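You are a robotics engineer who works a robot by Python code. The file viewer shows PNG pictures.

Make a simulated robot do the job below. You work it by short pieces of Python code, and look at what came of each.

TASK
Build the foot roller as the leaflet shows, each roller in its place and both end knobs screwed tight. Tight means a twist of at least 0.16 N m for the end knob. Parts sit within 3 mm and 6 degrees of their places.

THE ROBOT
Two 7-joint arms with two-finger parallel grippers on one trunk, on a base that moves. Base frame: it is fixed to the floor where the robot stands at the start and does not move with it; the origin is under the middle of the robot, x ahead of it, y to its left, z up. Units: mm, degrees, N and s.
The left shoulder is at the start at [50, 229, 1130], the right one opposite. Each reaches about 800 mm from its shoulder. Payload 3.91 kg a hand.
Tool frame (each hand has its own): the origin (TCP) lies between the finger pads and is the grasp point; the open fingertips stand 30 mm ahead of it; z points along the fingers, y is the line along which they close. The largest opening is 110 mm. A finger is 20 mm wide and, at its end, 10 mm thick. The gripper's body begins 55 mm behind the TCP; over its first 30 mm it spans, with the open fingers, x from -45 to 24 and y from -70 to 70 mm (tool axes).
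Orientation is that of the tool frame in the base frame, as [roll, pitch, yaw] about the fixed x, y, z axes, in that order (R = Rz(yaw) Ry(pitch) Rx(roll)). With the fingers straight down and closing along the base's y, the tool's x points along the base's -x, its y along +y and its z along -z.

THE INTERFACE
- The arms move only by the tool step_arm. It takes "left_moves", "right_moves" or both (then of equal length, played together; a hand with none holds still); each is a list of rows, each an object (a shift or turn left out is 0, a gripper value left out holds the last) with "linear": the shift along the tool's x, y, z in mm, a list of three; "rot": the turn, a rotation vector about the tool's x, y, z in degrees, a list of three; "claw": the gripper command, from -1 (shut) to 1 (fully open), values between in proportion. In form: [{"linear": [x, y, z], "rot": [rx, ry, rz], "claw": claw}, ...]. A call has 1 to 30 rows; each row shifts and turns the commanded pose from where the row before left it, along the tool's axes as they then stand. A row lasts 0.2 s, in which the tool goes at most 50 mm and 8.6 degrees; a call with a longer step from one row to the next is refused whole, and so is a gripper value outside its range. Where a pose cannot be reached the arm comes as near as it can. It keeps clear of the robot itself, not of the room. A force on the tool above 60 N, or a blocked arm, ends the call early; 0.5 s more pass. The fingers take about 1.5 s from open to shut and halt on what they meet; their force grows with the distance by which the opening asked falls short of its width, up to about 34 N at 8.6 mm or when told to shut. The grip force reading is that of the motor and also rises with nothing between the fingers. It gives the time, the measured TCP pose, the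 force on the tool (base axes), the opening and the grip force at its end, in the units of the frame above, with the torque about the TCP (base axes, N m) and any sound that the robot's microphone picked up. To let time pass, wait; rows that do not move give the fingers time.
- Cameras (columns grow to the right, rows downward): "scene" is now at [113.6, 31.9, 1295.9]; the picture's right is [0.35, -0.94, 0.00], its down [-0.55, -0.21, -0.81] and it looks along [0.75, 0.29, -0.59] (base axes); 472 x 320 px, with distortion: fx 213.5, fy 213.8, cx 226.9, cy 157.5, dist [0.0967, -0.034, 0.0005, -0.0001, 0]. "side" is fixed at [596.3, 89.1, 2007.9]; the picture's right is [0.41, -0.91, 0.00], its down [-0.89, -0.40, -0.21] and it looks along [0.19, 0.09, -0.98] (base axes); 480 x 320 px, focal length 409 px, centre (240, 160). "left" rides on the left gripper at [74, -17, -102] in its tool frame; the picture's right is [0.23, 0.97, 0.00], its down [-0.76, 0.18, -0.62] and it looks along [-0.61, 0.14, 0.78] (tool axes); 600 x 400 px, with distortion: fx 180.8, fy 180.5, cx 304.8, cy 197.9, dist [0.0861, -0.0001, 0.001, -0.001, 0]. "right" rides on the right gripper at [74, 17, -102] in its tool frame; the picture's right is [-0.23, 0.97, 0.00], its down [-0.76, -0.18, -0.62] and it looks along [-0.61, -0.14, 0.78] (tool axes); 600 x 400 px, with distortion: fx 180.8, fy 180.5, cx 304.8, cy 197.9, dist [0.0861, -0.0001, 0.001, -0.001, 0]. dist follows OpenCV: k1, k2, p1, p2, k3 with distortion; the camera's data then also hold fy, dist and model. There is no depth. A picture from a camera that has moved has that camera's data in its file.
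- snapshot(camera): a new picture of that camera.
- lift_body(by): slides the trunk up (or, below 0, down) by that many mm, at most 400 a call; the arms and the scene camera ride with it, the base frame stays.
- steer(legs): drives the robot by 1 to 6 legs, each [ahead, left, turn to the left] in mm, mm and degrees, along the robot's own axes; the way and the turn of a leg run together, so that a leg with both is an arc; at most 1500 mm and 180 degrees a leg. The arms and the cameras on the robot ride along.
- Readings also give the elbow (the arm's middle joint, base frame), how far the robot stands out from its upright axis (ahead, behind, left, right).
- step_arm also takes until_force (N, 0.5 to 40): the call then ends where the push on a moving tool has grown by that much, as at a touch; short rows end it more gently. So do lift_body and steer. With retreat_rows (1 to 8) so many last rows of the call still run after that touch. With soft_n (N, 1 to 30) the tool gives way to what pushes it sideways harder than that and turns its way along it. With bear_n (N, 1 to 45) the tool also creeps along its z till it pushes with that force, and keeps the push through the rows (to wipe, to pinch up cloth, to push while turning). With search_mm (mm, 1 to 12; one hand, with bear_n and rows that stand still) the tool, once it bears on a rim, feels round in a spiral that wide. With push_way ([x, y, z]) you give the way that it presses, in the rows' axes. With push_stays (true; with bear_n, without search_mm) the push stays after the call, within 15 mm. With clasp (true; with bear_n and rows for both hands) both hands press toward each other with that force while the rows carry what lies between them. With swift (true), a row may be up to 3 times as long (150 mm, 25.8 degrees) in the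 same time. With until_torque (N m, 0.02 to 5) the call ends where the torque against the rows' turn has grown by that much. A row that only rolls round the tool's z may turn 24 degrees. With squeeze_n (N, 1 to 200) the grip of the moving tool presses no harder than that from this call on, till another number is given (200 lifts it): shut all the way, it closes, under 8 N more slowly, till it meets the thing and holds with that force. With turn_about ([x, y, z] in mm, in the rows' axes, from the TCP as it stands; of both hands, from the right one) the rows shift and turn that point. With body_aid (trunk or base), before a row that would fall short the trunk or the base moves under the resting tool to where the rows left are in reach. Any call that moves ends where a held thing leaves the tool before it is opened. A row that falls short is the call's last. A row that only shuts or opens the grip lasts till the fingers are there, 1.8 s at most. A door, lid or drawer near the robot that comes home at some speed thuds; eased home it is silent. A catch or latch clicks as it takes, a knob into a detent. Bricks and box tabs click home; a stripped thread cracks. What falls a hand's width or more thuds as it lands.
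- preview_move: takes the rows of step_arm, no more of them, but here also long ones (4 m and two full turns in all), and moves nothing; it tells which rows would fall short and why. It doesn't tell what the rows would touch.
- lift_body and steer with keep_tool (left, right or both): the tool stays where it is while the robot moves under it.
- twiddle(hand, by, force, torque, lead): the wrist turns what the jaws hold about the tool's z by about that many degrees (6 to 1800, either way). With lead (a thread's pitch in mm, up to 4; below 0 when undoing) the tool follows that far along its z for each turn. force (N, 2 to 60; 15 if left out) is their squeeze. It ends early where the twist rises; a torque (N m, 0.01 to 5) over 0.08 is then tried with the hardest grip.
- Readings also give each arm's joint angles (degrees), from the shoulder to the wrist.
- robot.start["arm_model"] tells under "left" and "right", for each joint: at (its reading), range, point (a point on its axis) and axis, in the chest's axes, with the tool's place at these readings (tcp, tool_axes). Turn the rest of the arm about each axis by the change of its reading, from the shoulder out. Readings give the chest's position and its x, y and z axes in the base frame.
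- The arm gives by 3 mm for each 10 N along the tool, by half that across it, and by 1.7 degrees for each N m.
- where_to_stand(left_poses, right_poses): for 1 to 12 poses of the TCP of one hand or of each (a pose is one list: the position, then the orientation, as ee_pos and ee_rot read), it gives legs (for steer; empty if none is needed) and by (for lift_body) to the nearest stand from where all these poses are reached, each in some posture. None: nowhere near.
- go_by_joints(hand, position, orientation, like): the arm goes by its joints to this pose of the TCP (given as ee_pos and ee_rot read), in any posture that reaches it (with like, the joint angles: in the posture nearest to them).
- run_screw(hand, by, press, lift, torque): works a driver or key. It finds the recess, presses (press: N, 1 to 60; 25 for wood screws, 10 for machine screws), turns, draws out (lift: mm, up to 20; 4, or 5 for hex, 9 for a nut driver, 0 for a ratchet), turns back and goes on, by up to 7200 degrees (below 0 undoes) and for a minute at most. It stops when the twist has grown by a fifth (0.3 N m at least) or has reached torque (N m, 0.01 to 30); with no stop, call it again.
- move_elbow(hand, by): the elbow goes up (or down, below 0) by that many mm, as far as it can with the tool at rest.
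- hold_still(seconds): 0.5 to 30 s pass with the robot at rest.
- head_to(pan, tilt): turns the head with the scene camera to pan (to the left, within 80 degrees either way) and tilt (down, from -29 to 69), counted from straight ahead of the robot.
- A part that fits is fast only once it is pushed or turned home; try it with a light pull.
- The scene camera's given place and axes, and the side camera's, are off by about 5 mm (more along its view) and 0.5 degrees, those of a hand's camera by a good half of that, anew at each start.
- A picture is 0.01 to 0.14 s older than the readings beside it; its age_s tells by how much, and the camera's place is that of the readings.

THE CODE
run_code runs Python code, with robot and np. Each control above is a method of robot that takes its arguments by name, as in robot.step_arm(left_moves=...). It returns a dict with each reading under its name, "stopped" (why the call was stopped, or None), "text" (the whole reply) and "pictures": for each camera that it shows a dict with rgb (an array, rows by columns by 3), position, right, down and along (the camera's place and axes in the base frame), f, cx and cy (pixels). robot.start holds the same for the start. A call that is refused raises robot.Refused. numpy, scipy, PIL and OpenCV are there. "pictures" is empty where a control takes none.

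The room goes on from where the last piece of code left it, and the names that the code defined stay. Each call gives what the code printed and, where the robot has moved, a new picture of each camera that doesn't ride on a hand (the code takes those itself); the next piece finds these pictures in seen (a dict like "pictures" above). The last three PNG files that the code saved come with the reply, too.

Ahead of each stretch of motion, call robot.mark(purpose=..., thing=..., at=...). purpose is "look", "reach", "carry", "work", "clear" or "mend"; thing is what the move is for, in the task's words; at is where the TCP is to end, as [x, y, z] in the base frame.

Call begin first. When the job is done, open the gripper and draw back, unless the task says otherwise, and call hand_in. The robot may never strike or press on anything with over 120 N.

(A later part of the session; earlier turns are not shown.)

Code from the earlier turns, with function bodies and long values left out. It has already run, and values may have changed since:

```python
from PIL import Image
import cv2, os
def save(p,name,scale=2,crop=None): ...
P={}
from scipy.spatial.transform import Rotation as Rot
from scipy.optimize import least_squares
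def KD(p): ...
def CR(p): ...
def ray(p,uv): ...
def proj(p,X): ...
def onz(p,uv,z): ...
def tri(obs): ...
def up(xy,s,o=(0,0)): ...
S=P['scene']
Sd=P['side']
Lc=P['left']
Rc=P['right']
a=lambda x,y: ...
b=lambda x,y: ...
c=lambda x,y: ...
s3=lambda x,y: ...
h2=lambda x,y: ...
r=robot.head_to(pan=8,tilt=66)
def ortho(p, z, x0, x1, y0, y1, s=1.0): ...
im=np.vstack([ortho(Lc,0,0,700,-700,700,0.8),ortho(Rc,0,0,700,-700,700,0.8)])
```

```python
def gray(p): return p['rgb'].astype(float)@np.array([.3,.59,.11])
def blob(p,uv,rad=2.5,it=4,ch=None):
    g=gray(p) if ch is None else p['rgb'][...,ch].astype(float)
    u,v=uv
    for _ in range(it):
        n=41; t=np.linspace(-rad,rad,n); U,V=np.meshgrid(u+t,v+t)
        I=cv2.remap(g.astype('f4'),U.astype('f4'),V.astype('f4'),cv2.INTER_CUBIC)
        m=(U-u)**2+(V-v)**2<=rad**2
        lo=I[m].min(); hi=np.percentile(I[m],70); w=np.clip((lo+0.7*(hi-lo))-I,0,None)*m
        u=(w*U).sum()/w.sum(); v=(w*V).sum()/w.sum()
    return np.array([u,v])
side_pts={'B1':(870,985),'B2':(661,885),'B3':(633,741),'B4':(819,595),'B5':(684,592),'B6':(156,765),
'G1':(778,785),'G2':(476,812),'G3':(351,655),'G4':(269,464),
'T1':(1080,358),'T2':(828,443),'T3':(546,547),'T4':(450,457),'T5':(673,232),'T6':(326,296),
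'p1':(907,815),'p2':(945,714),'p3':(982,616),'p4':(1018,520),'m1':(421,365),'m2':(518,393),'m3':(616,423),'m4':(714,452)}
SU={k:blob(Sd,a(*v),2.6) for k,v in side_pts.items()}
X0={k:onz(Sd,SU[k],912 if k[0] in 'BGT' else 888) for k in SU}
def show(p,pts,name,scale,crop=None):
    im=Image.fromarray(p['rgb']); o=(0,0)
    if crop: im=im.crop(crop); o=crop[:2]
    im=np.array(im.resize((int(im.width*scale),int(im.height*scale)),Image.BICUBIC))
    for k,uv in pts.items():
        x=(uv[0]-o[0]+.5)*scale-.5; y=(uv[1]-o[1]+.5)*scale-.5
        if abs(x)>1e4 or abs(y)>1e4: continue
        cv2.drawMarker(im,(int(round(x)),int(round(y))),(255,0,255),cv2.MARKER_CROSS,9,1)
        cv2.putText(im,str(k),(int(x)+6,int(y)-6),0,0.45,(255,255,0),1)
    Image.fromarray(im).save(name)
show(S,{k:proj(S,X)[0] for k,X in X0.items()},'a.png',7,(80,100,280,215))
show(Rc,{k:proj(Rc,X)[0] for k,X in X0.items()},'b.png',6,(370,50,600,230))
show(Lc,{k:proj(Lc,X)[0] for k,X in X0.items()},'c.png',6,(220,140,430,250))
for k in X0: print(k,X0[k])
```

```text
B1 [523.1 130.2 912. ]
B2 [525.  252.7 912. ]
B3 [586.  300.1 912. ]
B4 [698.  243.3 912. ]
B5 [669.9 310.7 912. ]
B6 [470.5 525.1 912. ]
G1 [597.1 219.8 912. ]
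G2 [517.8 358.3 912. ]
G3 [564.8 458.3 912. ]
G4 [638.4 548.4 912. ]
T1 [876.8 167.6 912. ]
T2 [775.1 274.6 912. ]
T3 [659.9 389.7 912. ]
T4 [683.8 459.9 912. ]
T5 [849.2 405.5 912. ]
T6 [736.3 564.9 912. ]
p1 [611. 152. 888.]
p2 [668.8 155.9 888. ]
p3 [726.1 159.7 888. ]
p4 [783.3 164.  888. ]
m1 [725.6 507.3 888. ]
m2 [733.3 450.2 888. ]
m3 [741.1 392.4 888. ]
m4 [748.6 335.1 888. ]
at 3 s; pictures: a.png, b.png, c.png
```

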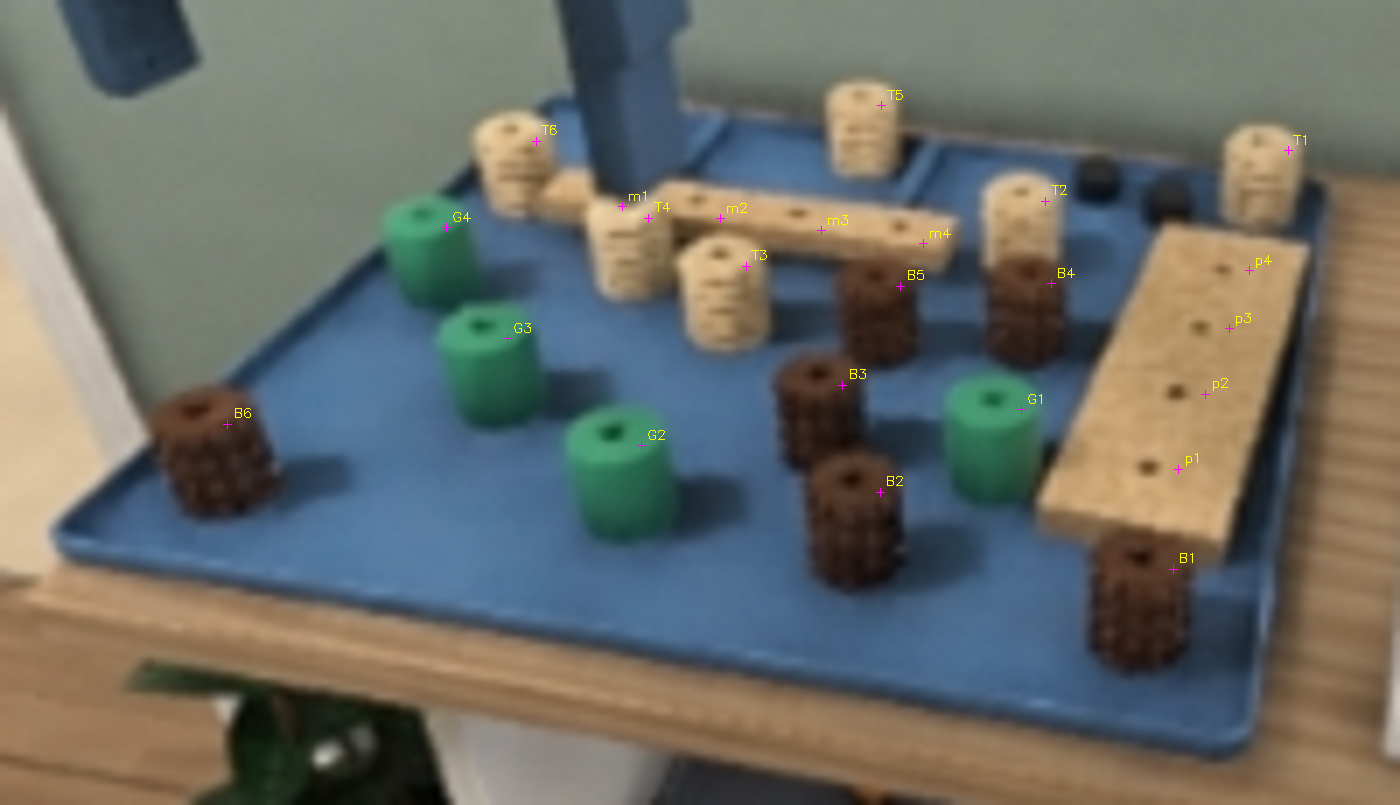

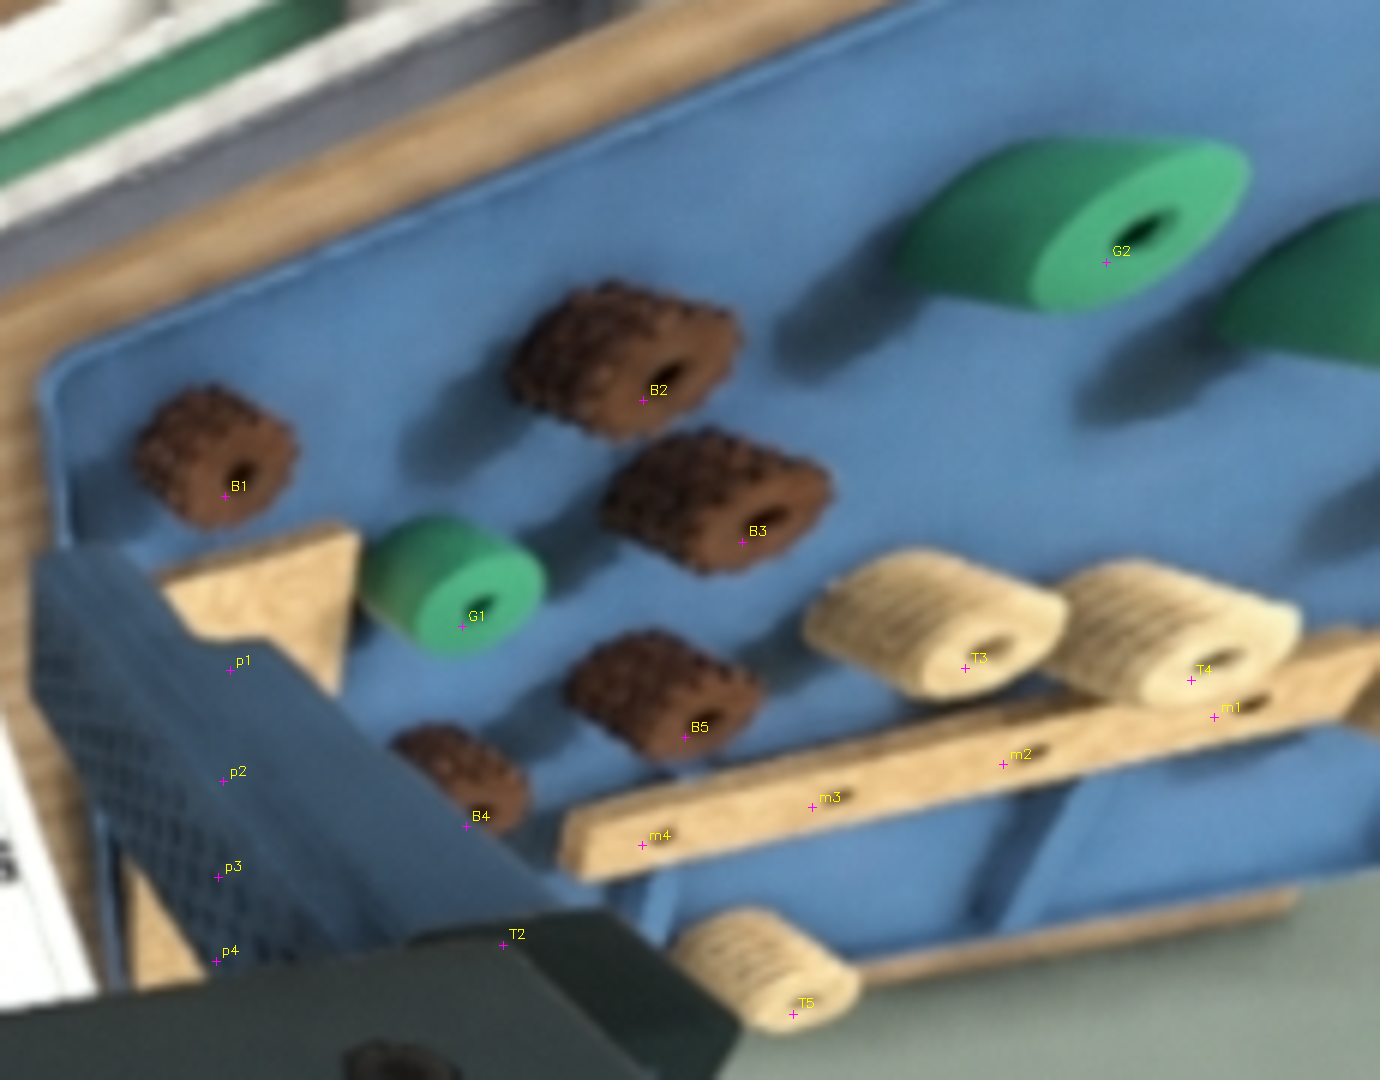

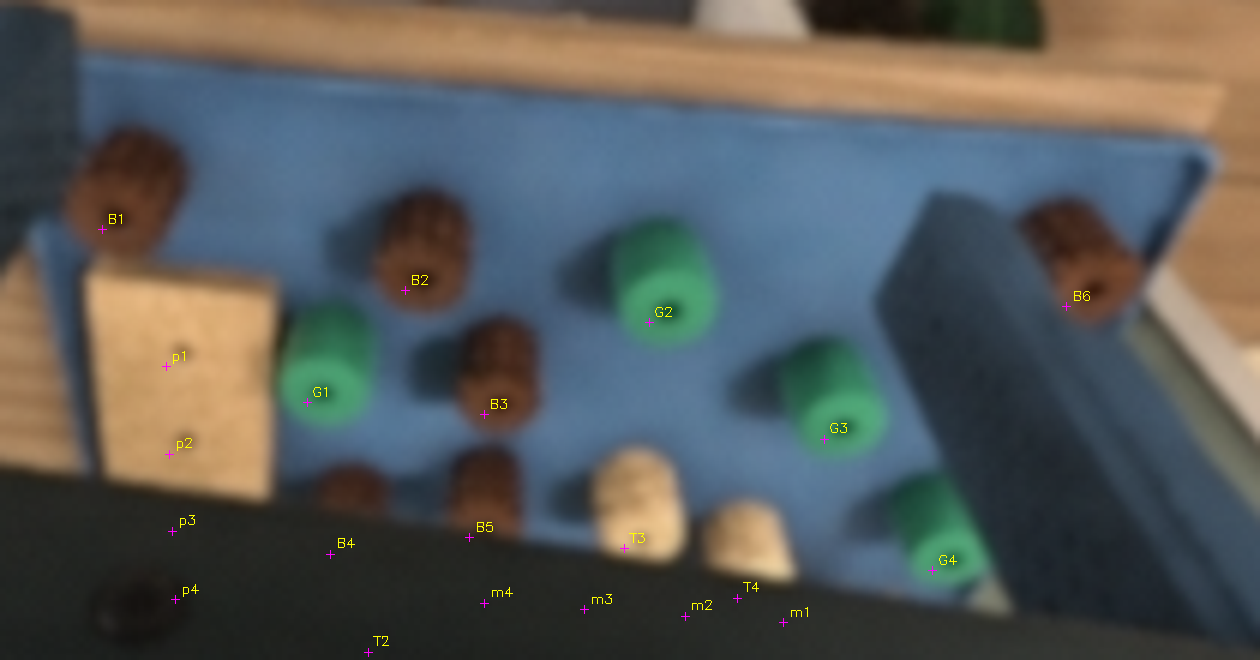

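```python
OBS=[]  # (pic, cam, point, uv, sigma)
for k in SU: OBS.append((Sd,'side',k,SU[k],0.25))
f=lambda x,y:up((x,y),7,(80,100))
for k,v in {'B1':(1140,557),'B2':(852,479),'B3':(818,373),'B6':(197,410),'G1':(993,398),'G2':(612,432),'G3':(482,325),'G4':(422,214),'T1':(1266,138),'T2':(1020,191),'T3':(719,253),'T5':(861,95),'T6':(510,129),'p1':(1148,467),'p2':(1176,391),'p3':(1200,328),'p4':(1222,269),'m2':(697,201),'m3':(797,213),'m4':(899,226)}.items():
    OBS.append((S,'scene',k,np.array(f(*v)),0.35))
f=lambda x,y:up((x,y),6,(370,50))
for k,v in {'B1':(241,476),'B2':(667,377),'B3':(767,520),'B4':(484,810),'B5':(706,720),'G1':(480,607),'G2':(1144,230),'T3':(988,650),'T4':(1217,661),'T5':(807,1000),'m1':(1247,705),'m2':(1030,753),'m3':(835,797),'m4':(662,835)}.items():
    OBS.append((Rc,'right',k,np.array(f(*v)),0.35))
f=lambda x,y:up((x,y),6,(220,140))
for k,v in {'B1':(117,219),'B2':(421,280),'B3':(500,403),'B6':(1094,296),'G1':(323,393),'G2':(668,311),'G3':(843,426),'G4':(951,559),'p1':(182,351),'p2':(185,440)}.items():
    OBS.append((Lc,'left',k,np.array(f(*v)),0.4))
S3=P['scene3']
for k,v in {'B1':(592,117),'B2':(430,93),'B3':(396,33),'B6':(40,97),'G1':(497,36),'G2':(290,81),'G3':(184,24),'p1':(588,71),'p2':(595,25)}.items():
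    OBS.append((S3,'scene',k,blob(S3,s3(*v),2.5),0.4))
S2=P['scene2']; f=lambda x,y:up((x,y),5,(100,60))
for k,v2,vs,v1 in [('r1',(286,74),(529,155),None),('r2',(385,90),(652,193),(603,90)),('r3',(472,78),(780,225),(770,93)),('r4',(551,42),(920,253),(960,60)),('LTL',(105,157),(205,408),(193,120)),('LTR',(883,66),(1179,751),None),('LBL',(267,771),(88,697),(42,965))]:
    OBS.append((S2,'scene',k,np.array(f(*v2)),0.5)); OBS.append((Sd,'side',k,np.array(b(*vs)),0.5))
    if v1: OBS.append((S,'scene',k,np.array(c(*v1)),0.5))
CAL={k:np.zeros(6) for k in ['side','scene','left','right']}
def cal(p,cam,x=None):
    x=CAL[cam] if x is None else x
    R=CR(p); q=dict(p); R2=R@Rot.from_rotvec(np.radians(x[3:6])).as_matrix()
    q['position']=np.array(p['position'],float)+R@x[:3]; q['right'],q['down'],q['along']=R2.T
    return q
def fproj(p,X):
    K,D=KD(p); Xc=(np.atleast_2d(X)-p['position'])@np.array([p['right'],p['down'],p['along']]).T
    x=Xc[:,0]/Xc[:,2]; y=Xc[:,1]/Xc[:,2]; r2=x*x+y*y; k=1+D[0]*r2+D[1]*r2**2
    return np.stack([K[0,0]*(x*k+2*D[2]*x*y+D[3]*(r2+2*x*x))+K[0,2],K[1,1]*(y*k+D[2]*(r2+2*y*y)+2*D[3]*x*y)+K[1,2]],1)
PT={}
def BA(extra=None,verbose=True):
    names=sorted({o[2] for o in OBS}); idx={n:i for i,n in enumerate(names)}
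    cams=list(CAL); pics={}
    for o in OBS: pics.setdefault(id(o[0]),(o[0],o[1],[]))[2].append(o)
    pl=list(pics.values()); npc=len(pl)
    x0=[CAL[cm] for cm in cams]
    for n in names:
        if n in PT: x0.append(PT[n])
        else:
            ob=[(cal(o[0],o[1]),o[3]) for o in OBS if o[2]==n]
            x0.append(tri(ob)[0] if len(ob)>1 else onz(*ob[0],900))
    x0.append(np.zeros(6*npc)); x0=np.concatenate(x0); n0=24+3*len(names)
    def res(x,det=False):
        r=[]; X=x[24:n0].reshape(-1,3); dd=[]
        for j,(p,cm,ob) in enumerate(pl):
            e=x[n0+6*j:n0+6*j+6]
            q=cal(p,cm,x[6*cams.index(cm):6*cams.index(cm)+6]+e*(cm!='side'))
            d=fproj(q,X[[idx[o[2]] for o in ob]])-np.array([o[3] for o in ob])
            r.append((d/np.array([o[4] for o in ob])[:,None]).ravel()); r.append(e/np.array([.35,.35,.35,.07,.07,.07]))
            dd.append((cm,[(o[2],round(float(np.hypot(*k)),1)) for o,k in zip(ob,d) if np.hypot(*k)>0.7],round(float(np.sqrt((d**2).mean())),2),e))
        if det: return dd
        for i,cm in enumerate(cams):
            s=np.array([4,4,7,.4,.4,.4]) if cm in('side','scene') else np.array([2.2,2.2,3.5,.25,.25,.25])
            r.append(x[6*i:6*i+6]/s)
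        for grp in (('B','G','T'),('p',),('m',)):
            z=np.array([X[idx[n],2] for n in names if n[0] in grp and len(n)==2]); r.append((z-z.mean())/0.4)
        if extra: r.append(extra({n:X[idx[n]] for n in names}))
        return np.concatenate(r)
    sol=least_squares(res,x0,loss='soft_l1',f_scale=2,x_scale='jac')
    for i,cm in enumerate(cams): CAL[cm]=sol.x[6*i:6*i+6]
    for n in names: PT[n]=sol.x[24+3*idx[n]:27+3*idx[n]]
    if verbose:
        for d in res(sol.x,True): print(d[:3],np.round(d[3],2).tolist())
        for cm in cams: print(cm,np.round(CAL[cm],2).tolist())
BA()
A8=np.radians(8); UV=np.array([[np.cos(A8),np.sin(A8),0],[-np.sin(A8),np.cos(A8),0],[0,0,1]])
for n in PT: print(n,PT[n],UV@PT[n])
Sdc=cal(Sd,'side')
for nm,px in [('tabFL',a(78,865)),('tabBL',a(385,58)),('tabBR',b(1076,125)),('tabR',b(972,668))]:
    X=onz(Sdc,px,860); print(nm,X,UV@X)
for px in [(433,225),(537,250),(641,275),(745,301),(381,143),(360,275),(800,390),(828,245)]:
    X=onz(Sdc,b(*px),876); print(px,X,UV@X)
```

```text
('side', [], 0.08) [0.0, 0.0, -0.0, 0.0, 0.0, -0.0]
('scene', [], 0.15) [-0.02, -0.0, 0.06, -0.02, 0.0, 0.01]
('right', [], 0.11) [0.01, 0.01, 0.01, -0.01, 0.01, -0.0]
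('left', [], 0.18) [-0.02, 0.01, 0.02, -0.01, -0.0, 0.01]
('scene', [], 0.11) [0.01, 0.04, -0.02, -0.01, -0.0, -0.01]
('scene', [], 0.16) [0.02, -0.01, -0.05, 0.02, 0.01, -0.01]
side [-0.12, 0.55, 2.55, -0.08, -0.4, -0.01]
scene [2.6, 2.45, -4.73, -0.32, 0.2, -0.2]
left [-0.62, 0.47, 2.08, -0.16, -0.0, 0.11]
right [0.35, 0.48, 0.56, -0.11, 0.14, -0.03]
B1 [518.6 136.1 912. ] [532.5  62.6 912. ]
B2 [520.4 258.6 912.1] [551.3 183.6 912.1]
B3 [580.9 305.9 912.1] [617.8 222.1 912.1]
B4 [692.7 250.  912.1] [720.8 151.1 912.1]
B5 [664.7 317.1 912.1] [702.3 221.5 912.1]
B6 [465.4 531.5 912.2] [534.8 461.6 912.2]
G1 [592.2 225.9 912. ] [617.8 141.2 912. ]
G2 [512.6 364.5 912.1] [558.3 289.7 912.1]
G3 [559.5 464.2 912. ] [618.7 381.8 912. ]
G4 [633.  554.5 912.1] [704.  461.  912.1]
LBL [500.5  33.9 864.3] [500.4 -36.1 864.3]
LTL [ 650.4   48.2 1123.5] [ 650.8  -42.8 1123.5]
LTR [ 687.8 -369.6 1123.1] [ 629.7 -461.7 1123.1]
T1 [871.4 173.9 912.2] [887.1  50.9 912.2]
T2 [769.8 281.  912.1] [801.4 171.1 912.1]
T3 [654.9 395.8 912.1] [703.6 300.8 912.1]
T4 [678.5 466.  912.1] [736.7 367.  912.1]
T5 [843.6 411.5 912.1] [892.7 290.1 912.1]
T6 [730.7 571.5 912.1] [803.1 464.2 912.1]
m1 [719.8 512.1 892. ] [784.1 407.  892. ]
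m2 [727.5 455.  892. ] [783.7 349.4 892. ]
m3 [735.4 397.5 892. ] [783.6 291.3 892. ]
m4 [742.7 340.4 892. ] [782.9 233.7 892. ]
p1 [606.3 158.4 882.9] [622.5  72.5 882.9]
p2 [664.2 162.6 882.9] [680.4  68.6 882.9]
p3 [721.4 166.6 882.8] [737.6  64.6 882.8]
p4 [778.8 170.9 882.8] [795.   60.8 882.8]
r1 [ 811.   -38.3 1111.6] [ 797.8 -150.8 1111.6]
r2 [ 821.3  -96.1 1096.2] [ 800.  -209.5 1096.2]
r3 [ 831.1 -153.1 1097.2] [ 801.7 -267.3 1097.2]
r4 [ 840.7 -209.  1112.2] [ 803.4 -323.9 1112.2]
tabFL [393.5 564.7 860. ] [468.3 504.4 860. ]
tabBL [882.4 632.8 860. ] [961.9 503.9 860. ]
tabBR [1014.8 -349.4  860. ] [ 956.3 -487.2  860. ]
tabR [ 710.  -392.7  860. ] [ 648.4 -487.7  860. ]
(433, 225) [809.2 -37.6 876. ] [ 796.1 -149.8  876. ]
(537, 250) [820.  -95.1 876. ] [ 798.8 -208.3  876. ]
(641, 275) [ 830.7 -152.3  876. ] [ 801.4 -266.4  876. ]
(745, 301) [ 840.9 -209.3  876. ] [ 803.6 -324.3  876. ]
(381, 143) [839.9   6.2 876. ] [ 832.6 -110.7  876. ]
(360, 275) [767.  -11.4 876. ] [ 758. -118.  876.]
(800, 390) [ 807.8 -253.4  876. ] [ 764.7 -363.3  876. ]
(828, 245) [ 888.7 -240.2  876. ] [ 846.6 -361.6  876. ]
at 3 s; pictures: none, as the robot has not moved
```

```python
from scipy.spatial.transform import Slerp
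AM=robot.start['arm_model']
def FK(h,q):
    m=AM[h]; R=np.eye(3); t=np.zeros(3); pts=[]
    for i in range(7):
        ax=np.array(m['axis'][i]); ax/=np.linalg.norm(ax); p=np.array(m['point'][i]); pts.append(R@p+t)
        Ri=Rot.from_rotvec(ax*np.radians(q[i]-m['at'][i])).as_matrix()
        t=t+R@(p-Ri@p); R=R@Ri
    return R@np.array(m['tcp'])+t, R@np.array(m['tool_axes']).T, np.array(pts)
def RT(psi,th=0):
    p,t=np.radians([psi,th]); z=np.array([np.sin(t)*np.cos(p),np.sin(t)*np.sin(p),-np.cos(t)]); x=np.array([np.cos(t)*np.cos(p),np.cos(t)*np.sin(p),np.sin(t)])
    return np.array([x,np.cross(z,x),z]).T
def E(R): return Rot.from_matrix(R).as_euler('xyz',degrees=True).tolist()
ST={'r':r}
def pose(h,r=None):
    r=r or ST['r']; return np.array(r[h+'_ee_pos'],float),Rot.from_euler('xyz',r[h+'_ee_rot'],degrees=True).as_matrix()
def rows_from(p0,R0,poses,claws=None):
    rows=[]
    for i,(p,R) in enumerate(poses):
        d={'linear':(R0.T@(p-p0)).tolist(),'rot':Rot.from_matrix(R0.T@R).as_rotvec(degrees=True).tolist()}
        if claws is not None and claws[i] is not None: d['claw']=float(claws[i])
        rows.append(d); p0,R0=p,R
    return rows
def path(p0,R0,wps,v=42,w=7.5,rad=40):
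    # wps: [(p,R),...]; corners rounded, eased ends; returns list of poses, one per row
    Ps=[np.array(p0,float)]+[np.array(k[0],float) for k in wps]; Rs=[R0]+[k[1] for k in wps]
    sl=Slerp(np.arange(len(Ps)),Rot.from_matrix(np.array(Rs))); Ps=np.array(Ps); n=len(Ps)-1
    t=np.linspace(0,n,200*n+1); Q=np.stack([np.interp(t,np.arange(n+1),Ps[:,k]) for k in range(3)],1)
    for i in range(1,n):
        l0=np.linalg.norm(Ps[i]-Ps[i-1]); l1=np.linalg.norm(Ps[i+1]-Ps[i])
        if min(l0,l1)<1e-3: continue
        rr=min(rad,l0*.5,l1*.5); t0=i-rr/l0; t1=i+rr/l1
        A=Ps[i]+(Ps[i-1]-Ps[i])*rr/l0; B=Ps[i]+(Ps[i+1]-Ps[i])*rr/l1
        m=(t>=t0)&(t<=t1); s=np.interp(t[m],[t0,i,t1],[0,.5,1])[:,None]
        Q[m]=(1-s)**2*A+2*s*(1-s)*Ps[i]+s*s*B
    RR=sl(t); dp=np.linalg.norm(np.diff(Q,axis=0),axis=1); dr=np.degrees((RR[:-1].inv()*RR[1:]).magnitude())
    cst=np.concatenate([[0],np.cumsum(np.maximum(dp/v,dr/w))+1e-9*np.arange(len(dp))]); T=cst[-1]
    if T<1e-6: return [(Ps[-1],Rs[-1])]
    N=int(np.ceil(T+1.0)) if T>0.5 else 1
    wt=np.ones(N)
    if N>=3: wt[0]=.55; wt[-1]=.45
    s=np.cumsum(wt)/wt.sum()*T; tt=np.clip(np.interp(s,cst,t),0,n)
    return [(np.array([np.interp(x,t,Q[:,k]) for k in range(3)]),sl([x]).as_matrix()[0]) for x in tt]
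def brief(r,h='left'):
    print('t',r['time'],'stop',r['stopped'],'pos',r[h+'_ee_pos'],'rot',r[h+'_ee_rot'],'F',r[h+'_ft_force'],'w',r[h+'_width'],'g',r[h+'_grip_force'],'q',r[h+'_joint angles'],'elb',r[h+'_elbow'],'chest',r['chest position'])
p0,R0=pose('right')
for tgt,psi in [((200,-400,900),180),((150,-380,800),170),((220,-420,1000),150),((130,-380,780),150)]:
    ps=path(p0,R0,[((330,-330,1120),RT(psi)),(tgt,RT(psi))])
    pv=robot.preview_move(right_moves=rows_from(p0,R0,ps)); print(tgt,len(ps),pv['text'])
print(pv.keys())
```

```text
(200, -400, 900) 15 every row is in reach
(150, -380, 800) 17 right hand would fall short: row 13, 14, 15, 16, 17 (row 13: joint 4 at its end (1 is at the shoulder); short by 40.0 mm and 0.0 degrees; another posture of the arm reaches the last pose; with body_aid the robot looks for a place from which the rows are in reach)
(220, -420, 1000) 13 every row is in reach
(130, -380, 780) 18 right hand would fall short: row 13, 14, 15, 16, 17, 18 (row 13: joint 4 at its end (1 is at the shoulder); short by 38.0 mm and 0.0 degrees; another posture of the arm reaches the last pose; with body_aid the robot looks for a place from which the rows are in reach)
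dict_keys(['stopped', 'text', 'right hand would fall short', 'pictures'])
at 3 s; pictures: scene, side
```

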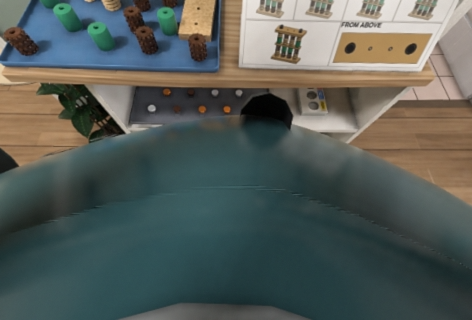

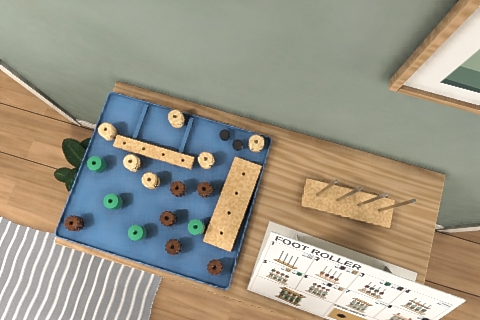

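```python
def move(h,wps,claw=None,claws=None,v=42,w=7.5,rad=40,tail=0,check=True,quiet=False,**kw):
    p0,R0=pose(h); ps=path(p0,R0,wps,v,w,rad)+[tuple(map(np.array,wps[-1]))]*tail
    cl=claws(ps) if claws else [claw]*len(ps)
    rows=rows_from(p0,R0,ps,cl)
    assert len(rows)<=30,len(rows)
    if check:
        pv=robot.preview_move(**{h+'_moves':rows})
        if 'every row is in reach' not in pv['text']: raise RuntimeError(pv['text'])
    r=robot.step_arm(**{h+'_moves':rows},**kw); ST['r']=r
    if not quiet:
        brief(r,h); p,R=pose(h); print('   err',p-np.array(wps[-1][0]),np.round(Rot.from_matrix(R@wps[-1][1].T).as_rotvec(degrees=True),2).tolist(),'rows',len(rows))
    return r
def snap(c): return robot.snapshot(camera=c)['pictures'][c]
robot.mark(purpose='clear',thing='right hand, out of the way',at=[190,-400,950])
r=move('right',[((330,-320,1130),RT(175,5)),((190,-400,950),RT(170,15))],rad=100)
print(r['text'])
pr=snap('right'); save(pr,'a.png',2)
save(np.vstack([ortho(pr,0,-400,600,-700,600,0.7)]),'b.png',1)
```

```text
t 6.2 stop None pos [189.0, -399.8, 950.8] rot [179.9, -15.0, 169.9] F [-0.4, -0.4, -0.1] w 110.1 g 0.1 q [102.2, 110.9, -98.8, 137.2, -81.6, 106.7, -141.6] elb [-37.4, -526.7, 1111.2] chest [-1.2, -0.9, 1129.8]
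   err [-1.   0.2  0.8] [0.1, -0.02, -0.13] rows 14
time: 6.2
left_ee_pos: [330.7, 253.4, 1185.3]
left_ee_rot: [-180.0, 0.1, 179.9]
left_ft_force: [0.2, -0.2, -0.4]
left_ft_torque: [0.02, 0.02, 0.02]
left_width: 109.9
left_grip_force: 0.0
left_joint angles: [-12.4, 130.9, 43.5, 112.3, -43.3, 94.7, -135.1]
left_elbow: [111.2, 452.3, 1335.2]
right_ee_pos: [189.0, -399.8, 950.8]
right_ee_rot: [179.9, -15.0, 169.9]
right_ft_force: [-0.4, -0.4, -0.1]
right_ft_torque: [-0.01, 0.01, 0.0]
right_width: 110.1
right_grip_force: 0.1
right_joint angles: [102.2, 110.9, -98.8, 137.2, -81.6, 106.7, -141.6]
right_elbow: [-37.4, -526.7, 1111.2]
right joints allow a turn about the tool's z of: [310.0, -30.0]
trunk travel left (down, up): [-350.0, 153.0]
robot x, y, heading: [-1.2, -0.5, -0.2]
stands out: [379.0, 295.0, 528.0, 587.0]
chest position: [-1.2, -0.9, 1129.8]
chest axes: [[1.0, 0.0, 0.0], [0.0, 1.0, 0.0], [0.0, 0.0, 1.0]]
head pan, tilt: [8.0, 66.0]
at 6 s; pictures: scene, side, a.png, b.png
```

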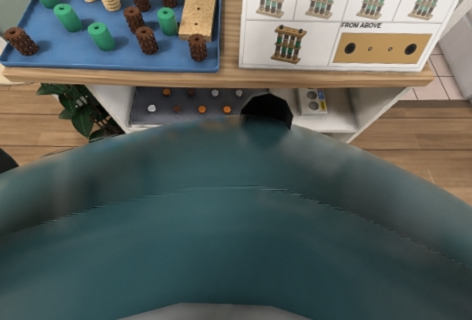

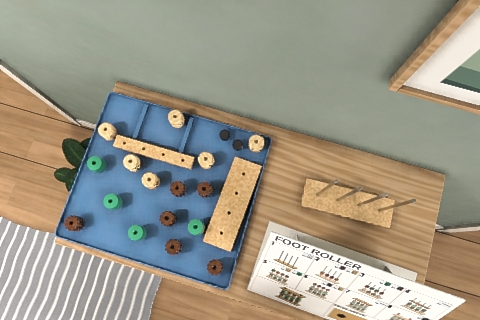

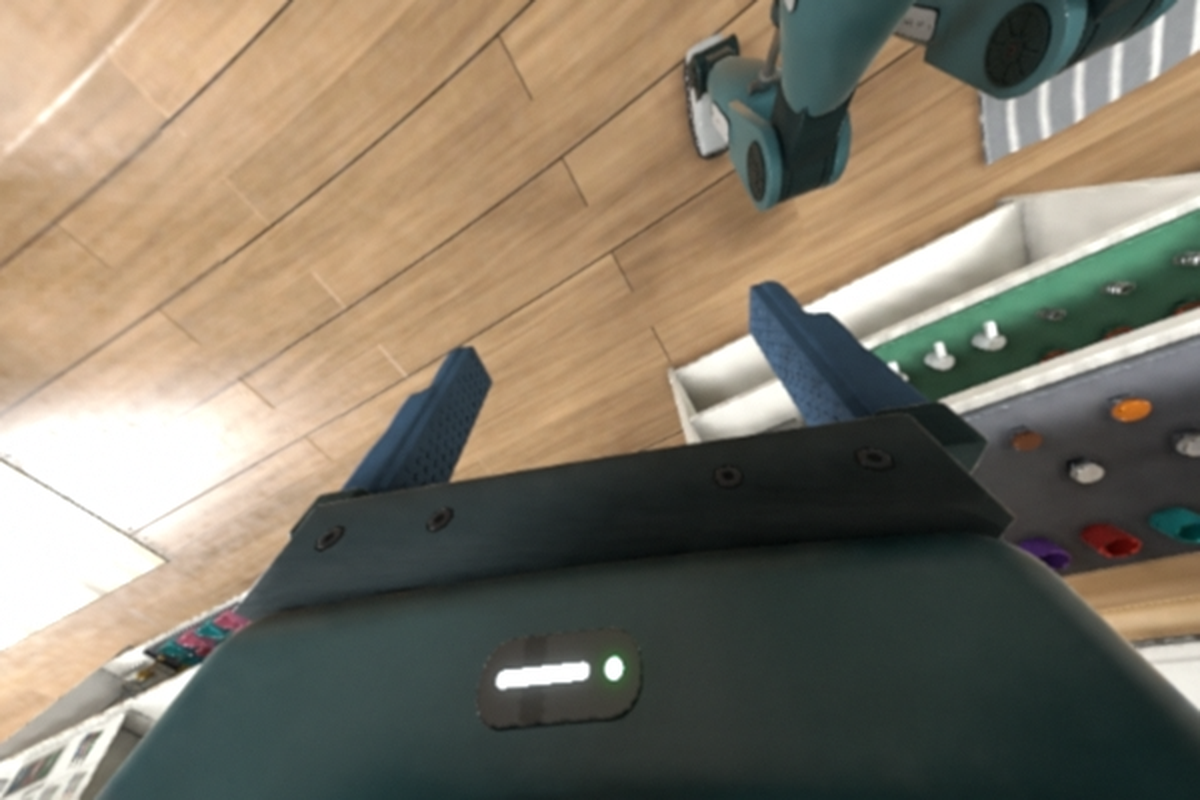

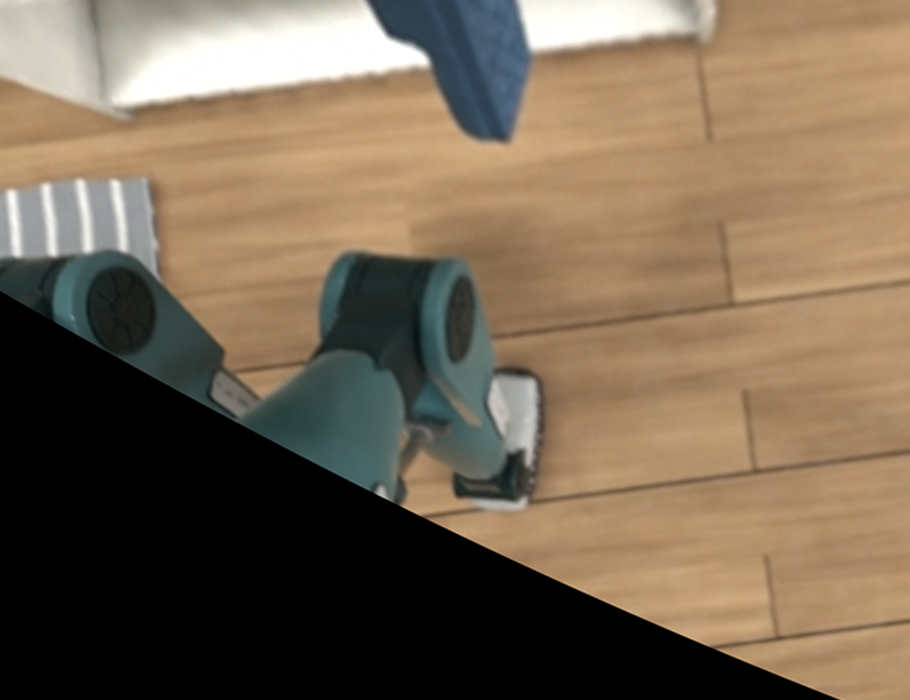

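```python
def tool_pt(X,p,R): return R.T@(X-p)
pl,Rl=pose('left',robot.start)
Sc=cal(S,'scene');Lcc=cal(Lc,'left')
for nm,us,ul in [('led',(245,57),(731,705)),('screwA',(193,130),(907,543)),('screwB',(236,131),(792,524)),('screwC',(347,148),(485,482)),('screwD',(394,153),(328,464)),('hous_c1',(166,93),(1010,622)),('hous_c2',(437,118),(186,552)),('hous_low2',(432,183),(300,418)),('tipL',(280,340),(752,346)),('tipR',(497,383),(440,281))]:
    X,e=tri([(Sc,s3(*us)),(Lcc,h2(*ul))]); print(nm,tool_pt(X,pl,Rl),e)
RNG=np.array(AM['left']['range'])
def IK(h,p,R,q0,elb=None,we=0.02,wq=0.02):
    rg=np.array(AM[h]['range']); q0=np.clip(q0,rg[:,0]+3.1,rg[:,1]-3.1)
    def f(q):
        a_,b_,pts=FK(h,q); r=[a_-p,3*Rot.from_matrix(b_@R.T).as_rotvec(degrees=True),wq*(q-q0)]
        if elb is not None: r.append([we*(pts[3][2]-elb)])
        return np.concatenate(r)
    s=least_squares(f,q0,bounds=(rg[:,0]+3,rg[:,1]-3)); a_,b_,pts=FK(h,s.x)
    return s.x,np.linalg.norm(s.fun[:6]),pts
def Rz(a_): return Rot.from_euler('z',a_,degrees=True).as_matrix()
def stand(u0,v0,h):
    hd=h+8; sh=UV.T@np.array([u0,v0,0]); c=sh-Rz(hd)@np.array([50,229,0]); c[2]=1283; return c,hd
GZ=18
def test(c,hd,X,psi,th,q0=(110,30,-90,80,-60,90,0),elb=250):
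    R=RT(psi,th); tcp=X-R[:,2]*GZ
    q,e,pts=IK('left',Rz(hd).T@(tcp-c),Rz(hd).T@R,np.array(q0,float),elb)
    return q,e,(Rz(hd)@pts.T).T+c
for u0,v0,h in [(345,35,-25),(345,35,-35)]:
    c_,hd=stand(u0,v0,h); sh=UV.T@np.array([u0,v0,0]); print('stand',c_,hd,UV@c_)
    for n in ['r1','r4']:
        for z,psi,th in [(1160,10,26),(985,10,26),(1140,-20,0)]:
            X=PT[n].copy();X[2]=z; q,e,pts=test(c_,hd,X,psi,th); print(n,z,th,q,round(e,1),'elb',UV@pts[3])
    for n in ['B1','B2','G1','B6','T1','T5','T6']:
        X=PT[n].copy();X[2]=902; az=np.degrees(np.arctan2(*(X-sh)[1::-1]))
        for psi in ([az] if n[0]=='T' else [10,-40]):
            q,e,pts=test(c_,hd,X,psi,26,elb=50); print(n,round(psi),q,round(e,1),'elb',UV@pts[3])
```

```text
led [ 19.9  10.4 -86.8] [0.2, 0.2]
screwA [ 20.4  51.1 -61.3] [1.1, 1.1]
screwB [ 21.6  27.6 -62.7] [1.2, 1.2]
screwC [ 22.9 -25.4 -62.9] [0.2, 0.2]
screwD [ 23.9 -46.4 -63.6] [0.3, 0.3]
hous_c1 [ 22.3  55.5 -73.6] [1.8, 1.8]
hous_c2 [ 14.2 -58.9 -72.8] [0.6, 0.6]
hous_low2 [ 21.1 -56.4 -54.1] [0.4, 0.4]
tipL [13.1 57.1 28.2] [1.8, 1.8]
tipR [ 13.2 -62.3  26. ] [1.5, 1.5]
stand [ 222.  -121.7 1283. ] -17 [ 202.9 -151.4 1283. ]
r1 1160 26 [ 137.4   31.9 -144.   102.5  -82.    57.3   83.9] 0.0 elb [ 586.1   92.2 1470.3]
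r1 985 26 [ 112.4   30.8 -144.   100.  -108.5   48.2  104.3] 0.1 elb [ 641.5   60.9 1371.9]
r1 1140 0 [ 128.3   28.6 -144.    79.8  -48.7   69.1   23.9] 0.0 elb [ 609.9   64.1 1442.5]
r4 1160 26 [ 126.9    0.2 -144.    71.   -59.4   57.    78.4] 0.0 elb [ 574.1  -83.5 1456.1]
r4 985 26 [ 105.3   -0.3 -144.    68.2  -80.7   47.8   94.2] 0.1 elb [ 614.2 -105.  1349.4]
r4 1140 0 [ 113.1   -1.4 -144.    40.8  -32.9   78.8   21.2] 0.1 elb [ 600.7 -105.7 1389.5]
B1 10 [ -46.3   -0.7   25.1  141.  -161.    71.3    9.3] 27.3 elb [ 155.3  129.  1055.7]
B1 -40 [  82.3  110.5 -142.   139.2 -159.3   30.4   36.5] 0.1 elb [ 380.5  343.6 1280.4]
B2 10 [  90.4  130.5 -142.5  135.4 -161.    41.3   64.4] 0.1 elb [ 274.   336.9 1265.8]
B2 -40 [  71.   122.7 -127.2  123.3  -94.3   16.6  -33.5] 0.0 elb [ 323.3  342.4 1321.8]
G1 10 [  81.7  105.5 -132.8  131.9 -161.    46.7   87.4] 0.1 elb [ 409.4  338.9 1279.5]
G1 -40 [  68.9  109.4 -118.7  120.9 -108.2   19.5   -8.1] 0.0 elb [ 394.8  340.8 1305.2]
B6 10 [  82.8  133.  -129.9   85.2  -50.    25.1  -51. ] 0.0 elb [ 263.6  334.5 1295.4]
B6 -40 [  88.6  121.6 -136.1   60.8  -30.    57.  -113.4] 0.1 elb [ 323.   344.7 1272.3]
T1 10 [  97.3   55.7 -141.2   80.6 -109.9   32.1   71.1] 0.1 elb [ 618.4  182.3 1291.1]
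T5 33 [  94.3   69.6 -144.    59.9  -82.7   28.4   47.2] 0.0 elb [ 574.6  244.1 1275.8]
T6 51 [  84.    83.4 -137.    49.6  -68.3   28.7   34.7] 0.0 elb [ 517.4  292.7 1263.4]
stand [ 188.3  -98.7 1283. ] -27 [ 172.7 -123.9 1283. ]
r1 1160 26 [ 137.8   44.5 -144.   102.5  -88.1   64.7   84.7] 0.0 elb [ 600.9  110.9 1442. ]
r1 985 26 [ 112.6   43.  -144.   100.  -110.5   51.7  102.7] 0.1 elb [ 643.9   73.4 1358.3]
r1 1140 0 [ 129.3   40.2 -144.    79.8  -55.3   72.9   27. ] 0.0 elb [ 617.9   77.3 1425.3]
r4 1160 26 [ 125.1   11.5 -144.    71.   -66.1   60.6   80.6] 0.0 elb [ 586.5  -72.7 1446. ]
r4 985 26 [ 104.6   10.7 -144.    68.2  -83.4   49.5   94.5] 0.1 elb [ 618.   -99.7 1344.6]
r4 1140 0 [ 112.5    8.9 -144.    40.8  -36.9   79.7   22.4] 0.1 elb [ 604.1 -101.9 1386. ]
B1 10 [  84.5   95.  -144.   141.  -161.    62.2  109.3] 35.3 elb [ 508.9  298.5 1268.4]
B1 -40 [  83.5  119.6 -144.   139.2 -160.7   30.    38.5] 0.1 elb [ 385.2  343.  1283.2]
B2 10 [  90.4  140.5 -142.4  135.4 -161.    41.3   64.4] 0.1 elb [ 274.   336.9 1265.8]
B2 -40 [  73.4  131.4 -131.7  123.3  -94.    15.3  -33.1] 0.0 elb [ 328.9  342.3 1325.8]
G1 10 [  84.9  115.4 -136.2  131.9 -161.    46.7   87.4] 0.1 elb [ 409.4  338.9 1279.5]
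G1 -40 [  72.5  117.9 -124.5  120.9 -108.9   17.7   -6.3] 0.0 elb [ 401.9  339.  1311.4]
B6 10 [  44.3  114.9 -142.4   85.3 -112.4  -32.5   46.2] 0.0 elb [ 431.5  323.9 1357.6]
B6 -40 [  89.   131.6 -136.4   60.8  -30.2   57.1 -113.3] 0.1 elb [ 322.7  344.6 1272. ]
T1 10 [  98.7   66.3 -142.1   80.6 -110.4   32.9   70.6] 0.1 elb [ 617.   184.9 1288.1]
T5 33 [  94.8   80.5 -142.9   59.9  -84.8   29.4   47.5] 0.0 elb [ 571.9  246.9 1272.5]
T6 51 [  69.3   91.7 -127.2   49.6  -61.4   26.6   32.5] 0.0 elb [ 524.7  288.  1269.3]
at 6 s; pictures: none, as the robot has not moved
```

```python
c_,hd=stand(340,35,-28); print(c_,hd,UV@c_)
robot.mark(purpose='reach',thing='rollers on the tray',at=(Rz(hd)@np.array([331,253,55])+c_).tolist())
r=robot.lift_body(by=153); print(r['text'])
d=c_[:2]-np.array([-1.,-.5]); th=np.radians(hd)
leg=(Rz(-hd/2)[:2,:2]@d)/(np.sin(th/2)/(th/2))
r=robot.steer(legs=[[float(leg[0]),float(leg[1]),float(hd)]]); print(leg,r['text'])
r=robot.head_to(pan=36,tilt=42); ST['r']=r
P['s4']=snap('scene'); P['l4']=snap('left'); P['r4']=snap('right')
save(P['s4'],'a.png',3); save(P['l4'],'b.png',2); save(P['r4'],'c.png',2)
```

```text
[ 206.5 -116.1 1283. ] -20 [ 188.3 -143.7 1283. ]
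time: 8.6
left_ee_pos: [329.0, 253.2, 1337.2]
left_ee_rot: [-180.0, 0.1, 179.9]
left_ft_force: [0.2, 0.3, 0.1]
left_ft_torque: [-0.03, 0.02, 0.01]
left_width: 109.9
left_grip_force: 0.0
left_joint angles: [-12.5, 130.8, 43.5, 112.4, -43.3, 94.7, -135.0]
left_elbow: [108.5, 454.0, 1489.0]
right_ee_pos: [189.0, -400.7, 1102.6]
right_ee_rot: [179.9, -15.1, 169.9]
right_ft_force: [0.5, 0.9, -0.1]
right_ft_torque: [0.06, -0.03, -0.02]
right_width: 110.1
right_grip_force: 0.1
right_joint angles: [101.6, 110.6, -98.5, 137.2, -81.5, 106.4, -141.4]
right_elbow: [-36.8, -525.9, 1264.4]
trunk travel left (down, up): [-503.0, 0.0]
robot x, y, heading: [-1.2, -0.5, -0.2]
stands out: [379.0, 295.0, 528.0, 588.0]
chest position: [-0.4, 0.0, 1283.8]
chest axes: [[1.0, 0.0, -0.0001], [0.0, 1.0, 0.0], [0.0001, 0.0, 1.0]]
head pan, tilt: [8.0, 66.0]
[225.6 -78.2] time: 10.7
left_ee_pos: [603.4, 10.1, 1337.3]
left_ee_rot: [-180.0, 0.1, 159.9]
left_ft_force: [0.9, -0.9, -1.0]
left_ft_torque: [0.01, 0.03, -0.02]
left_width: 109.9
left_grip_force: 0.0
left_joint angles: [-12.4, 130.9, 43.5, 112.3, -43.2, 94.7, -135.0]
left_elbow: [466.9, 276.1, 1490.4]
right_ee_pos: [248.0, -555.7, 1103.0]
right_ee_rot: [-179.8, -14.9, 150.0]
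right_ft_force: [0.6, -0.1, 0.1]
right_ft_torque: [0.04, -0.01, 0.0]
right_width: 110.1
right_grip_force: 0.1
right_joint angles: [101.6, 110.6, -98.2, 137.4, -81.6, 106.7, -141.1]
right_elbow: [-7.0, -596.5, 1262.4]
trunk travel left (down, up): [-503.0, 0.0]
robot x, y, heading: [203.2, -115.8, -20.0]
stands out: [379.0, 295.0, 528.0, 588.0]
chest position: [207.4, -115.0, 1283.1]
chest axes: [[0.94, -0.3411, -0.0006], [0.3411, 0.94, 0.0003], [0.0004, -0.0004, 1.0]]
head pan, tilt: [8.0, 66.0]
at 12 s; pictures: scene, side, a.png, b.png, c.png
```

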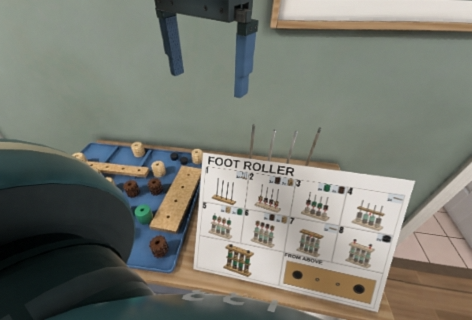

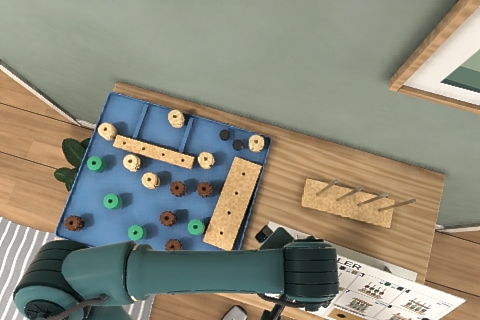

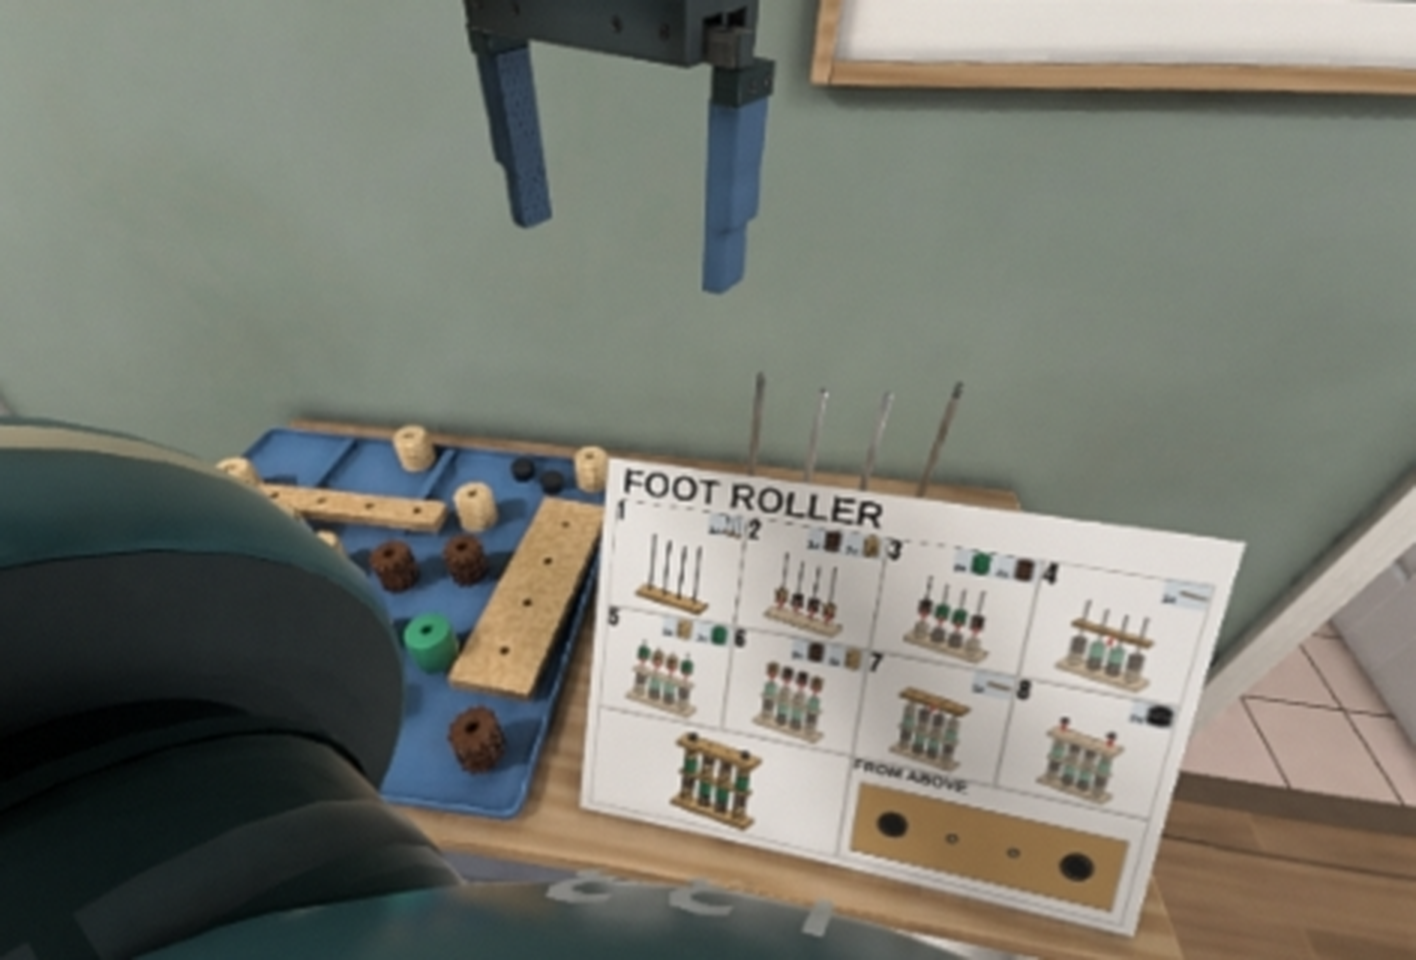

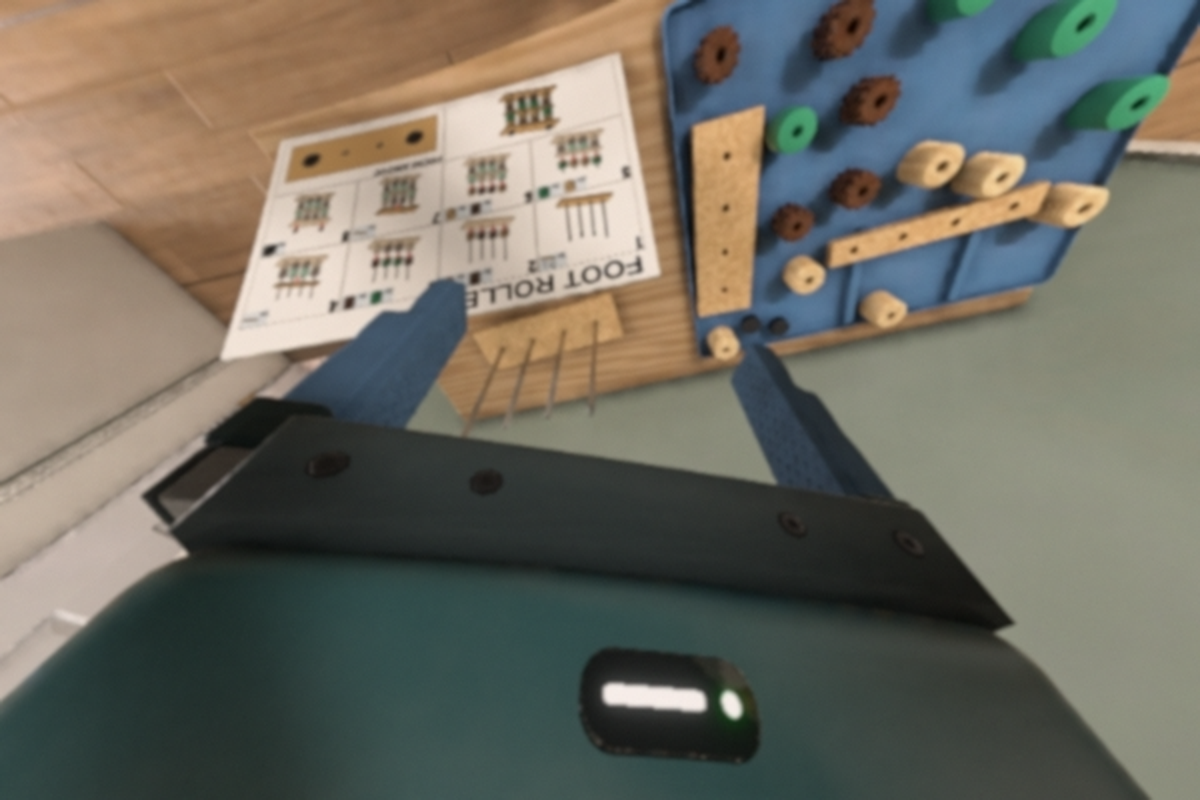

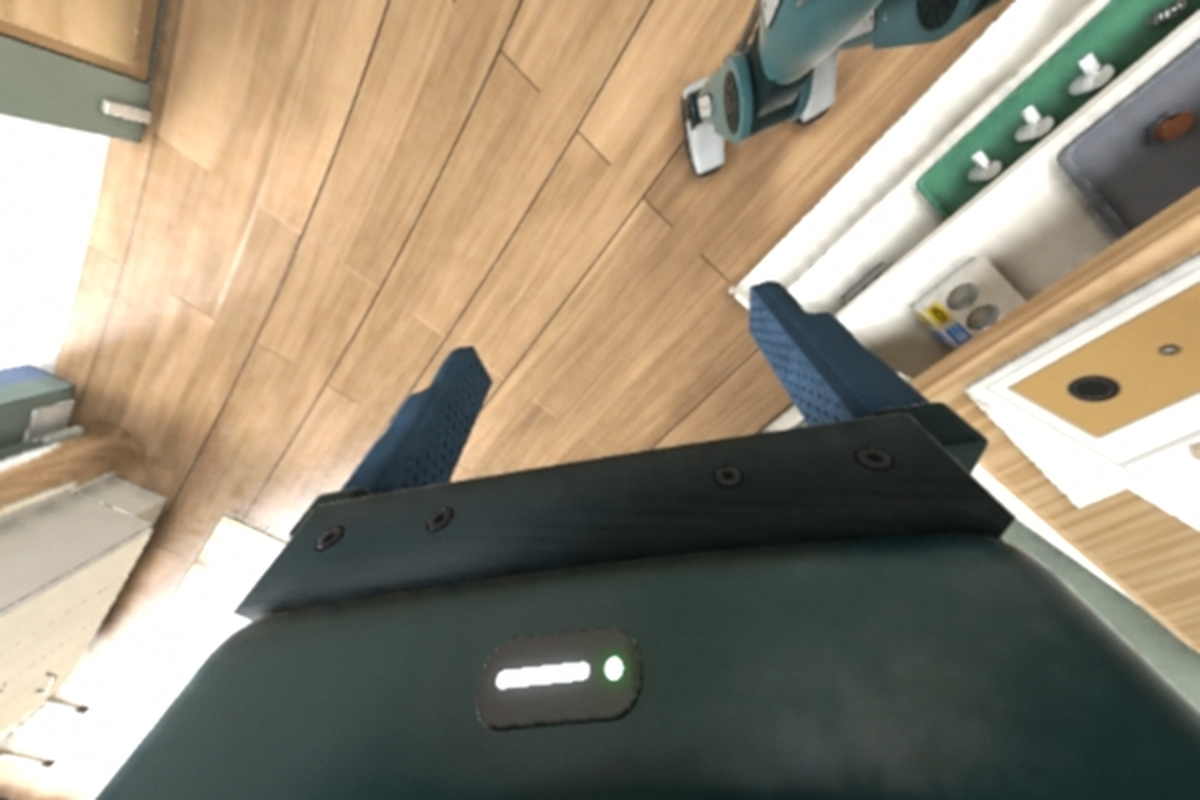

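```python
S4=P['s4'];L4=P['l4']
save(S4,'a.png',6,(190,110,425,320))
q=cal(S4,'scene'); show(S4,{k:fproj(q,X)[0] for k,X in PT.items()},'b.png',6,(90,110,330,270))
q=cal(L4,'left'); show(L4,{k:fproj(q,X)[0] for k,X in PT.items()},'c.png',4.4,(220,0,600,230))
```

```text
at 12 s; pictures: a.png, b.png, c.png
```

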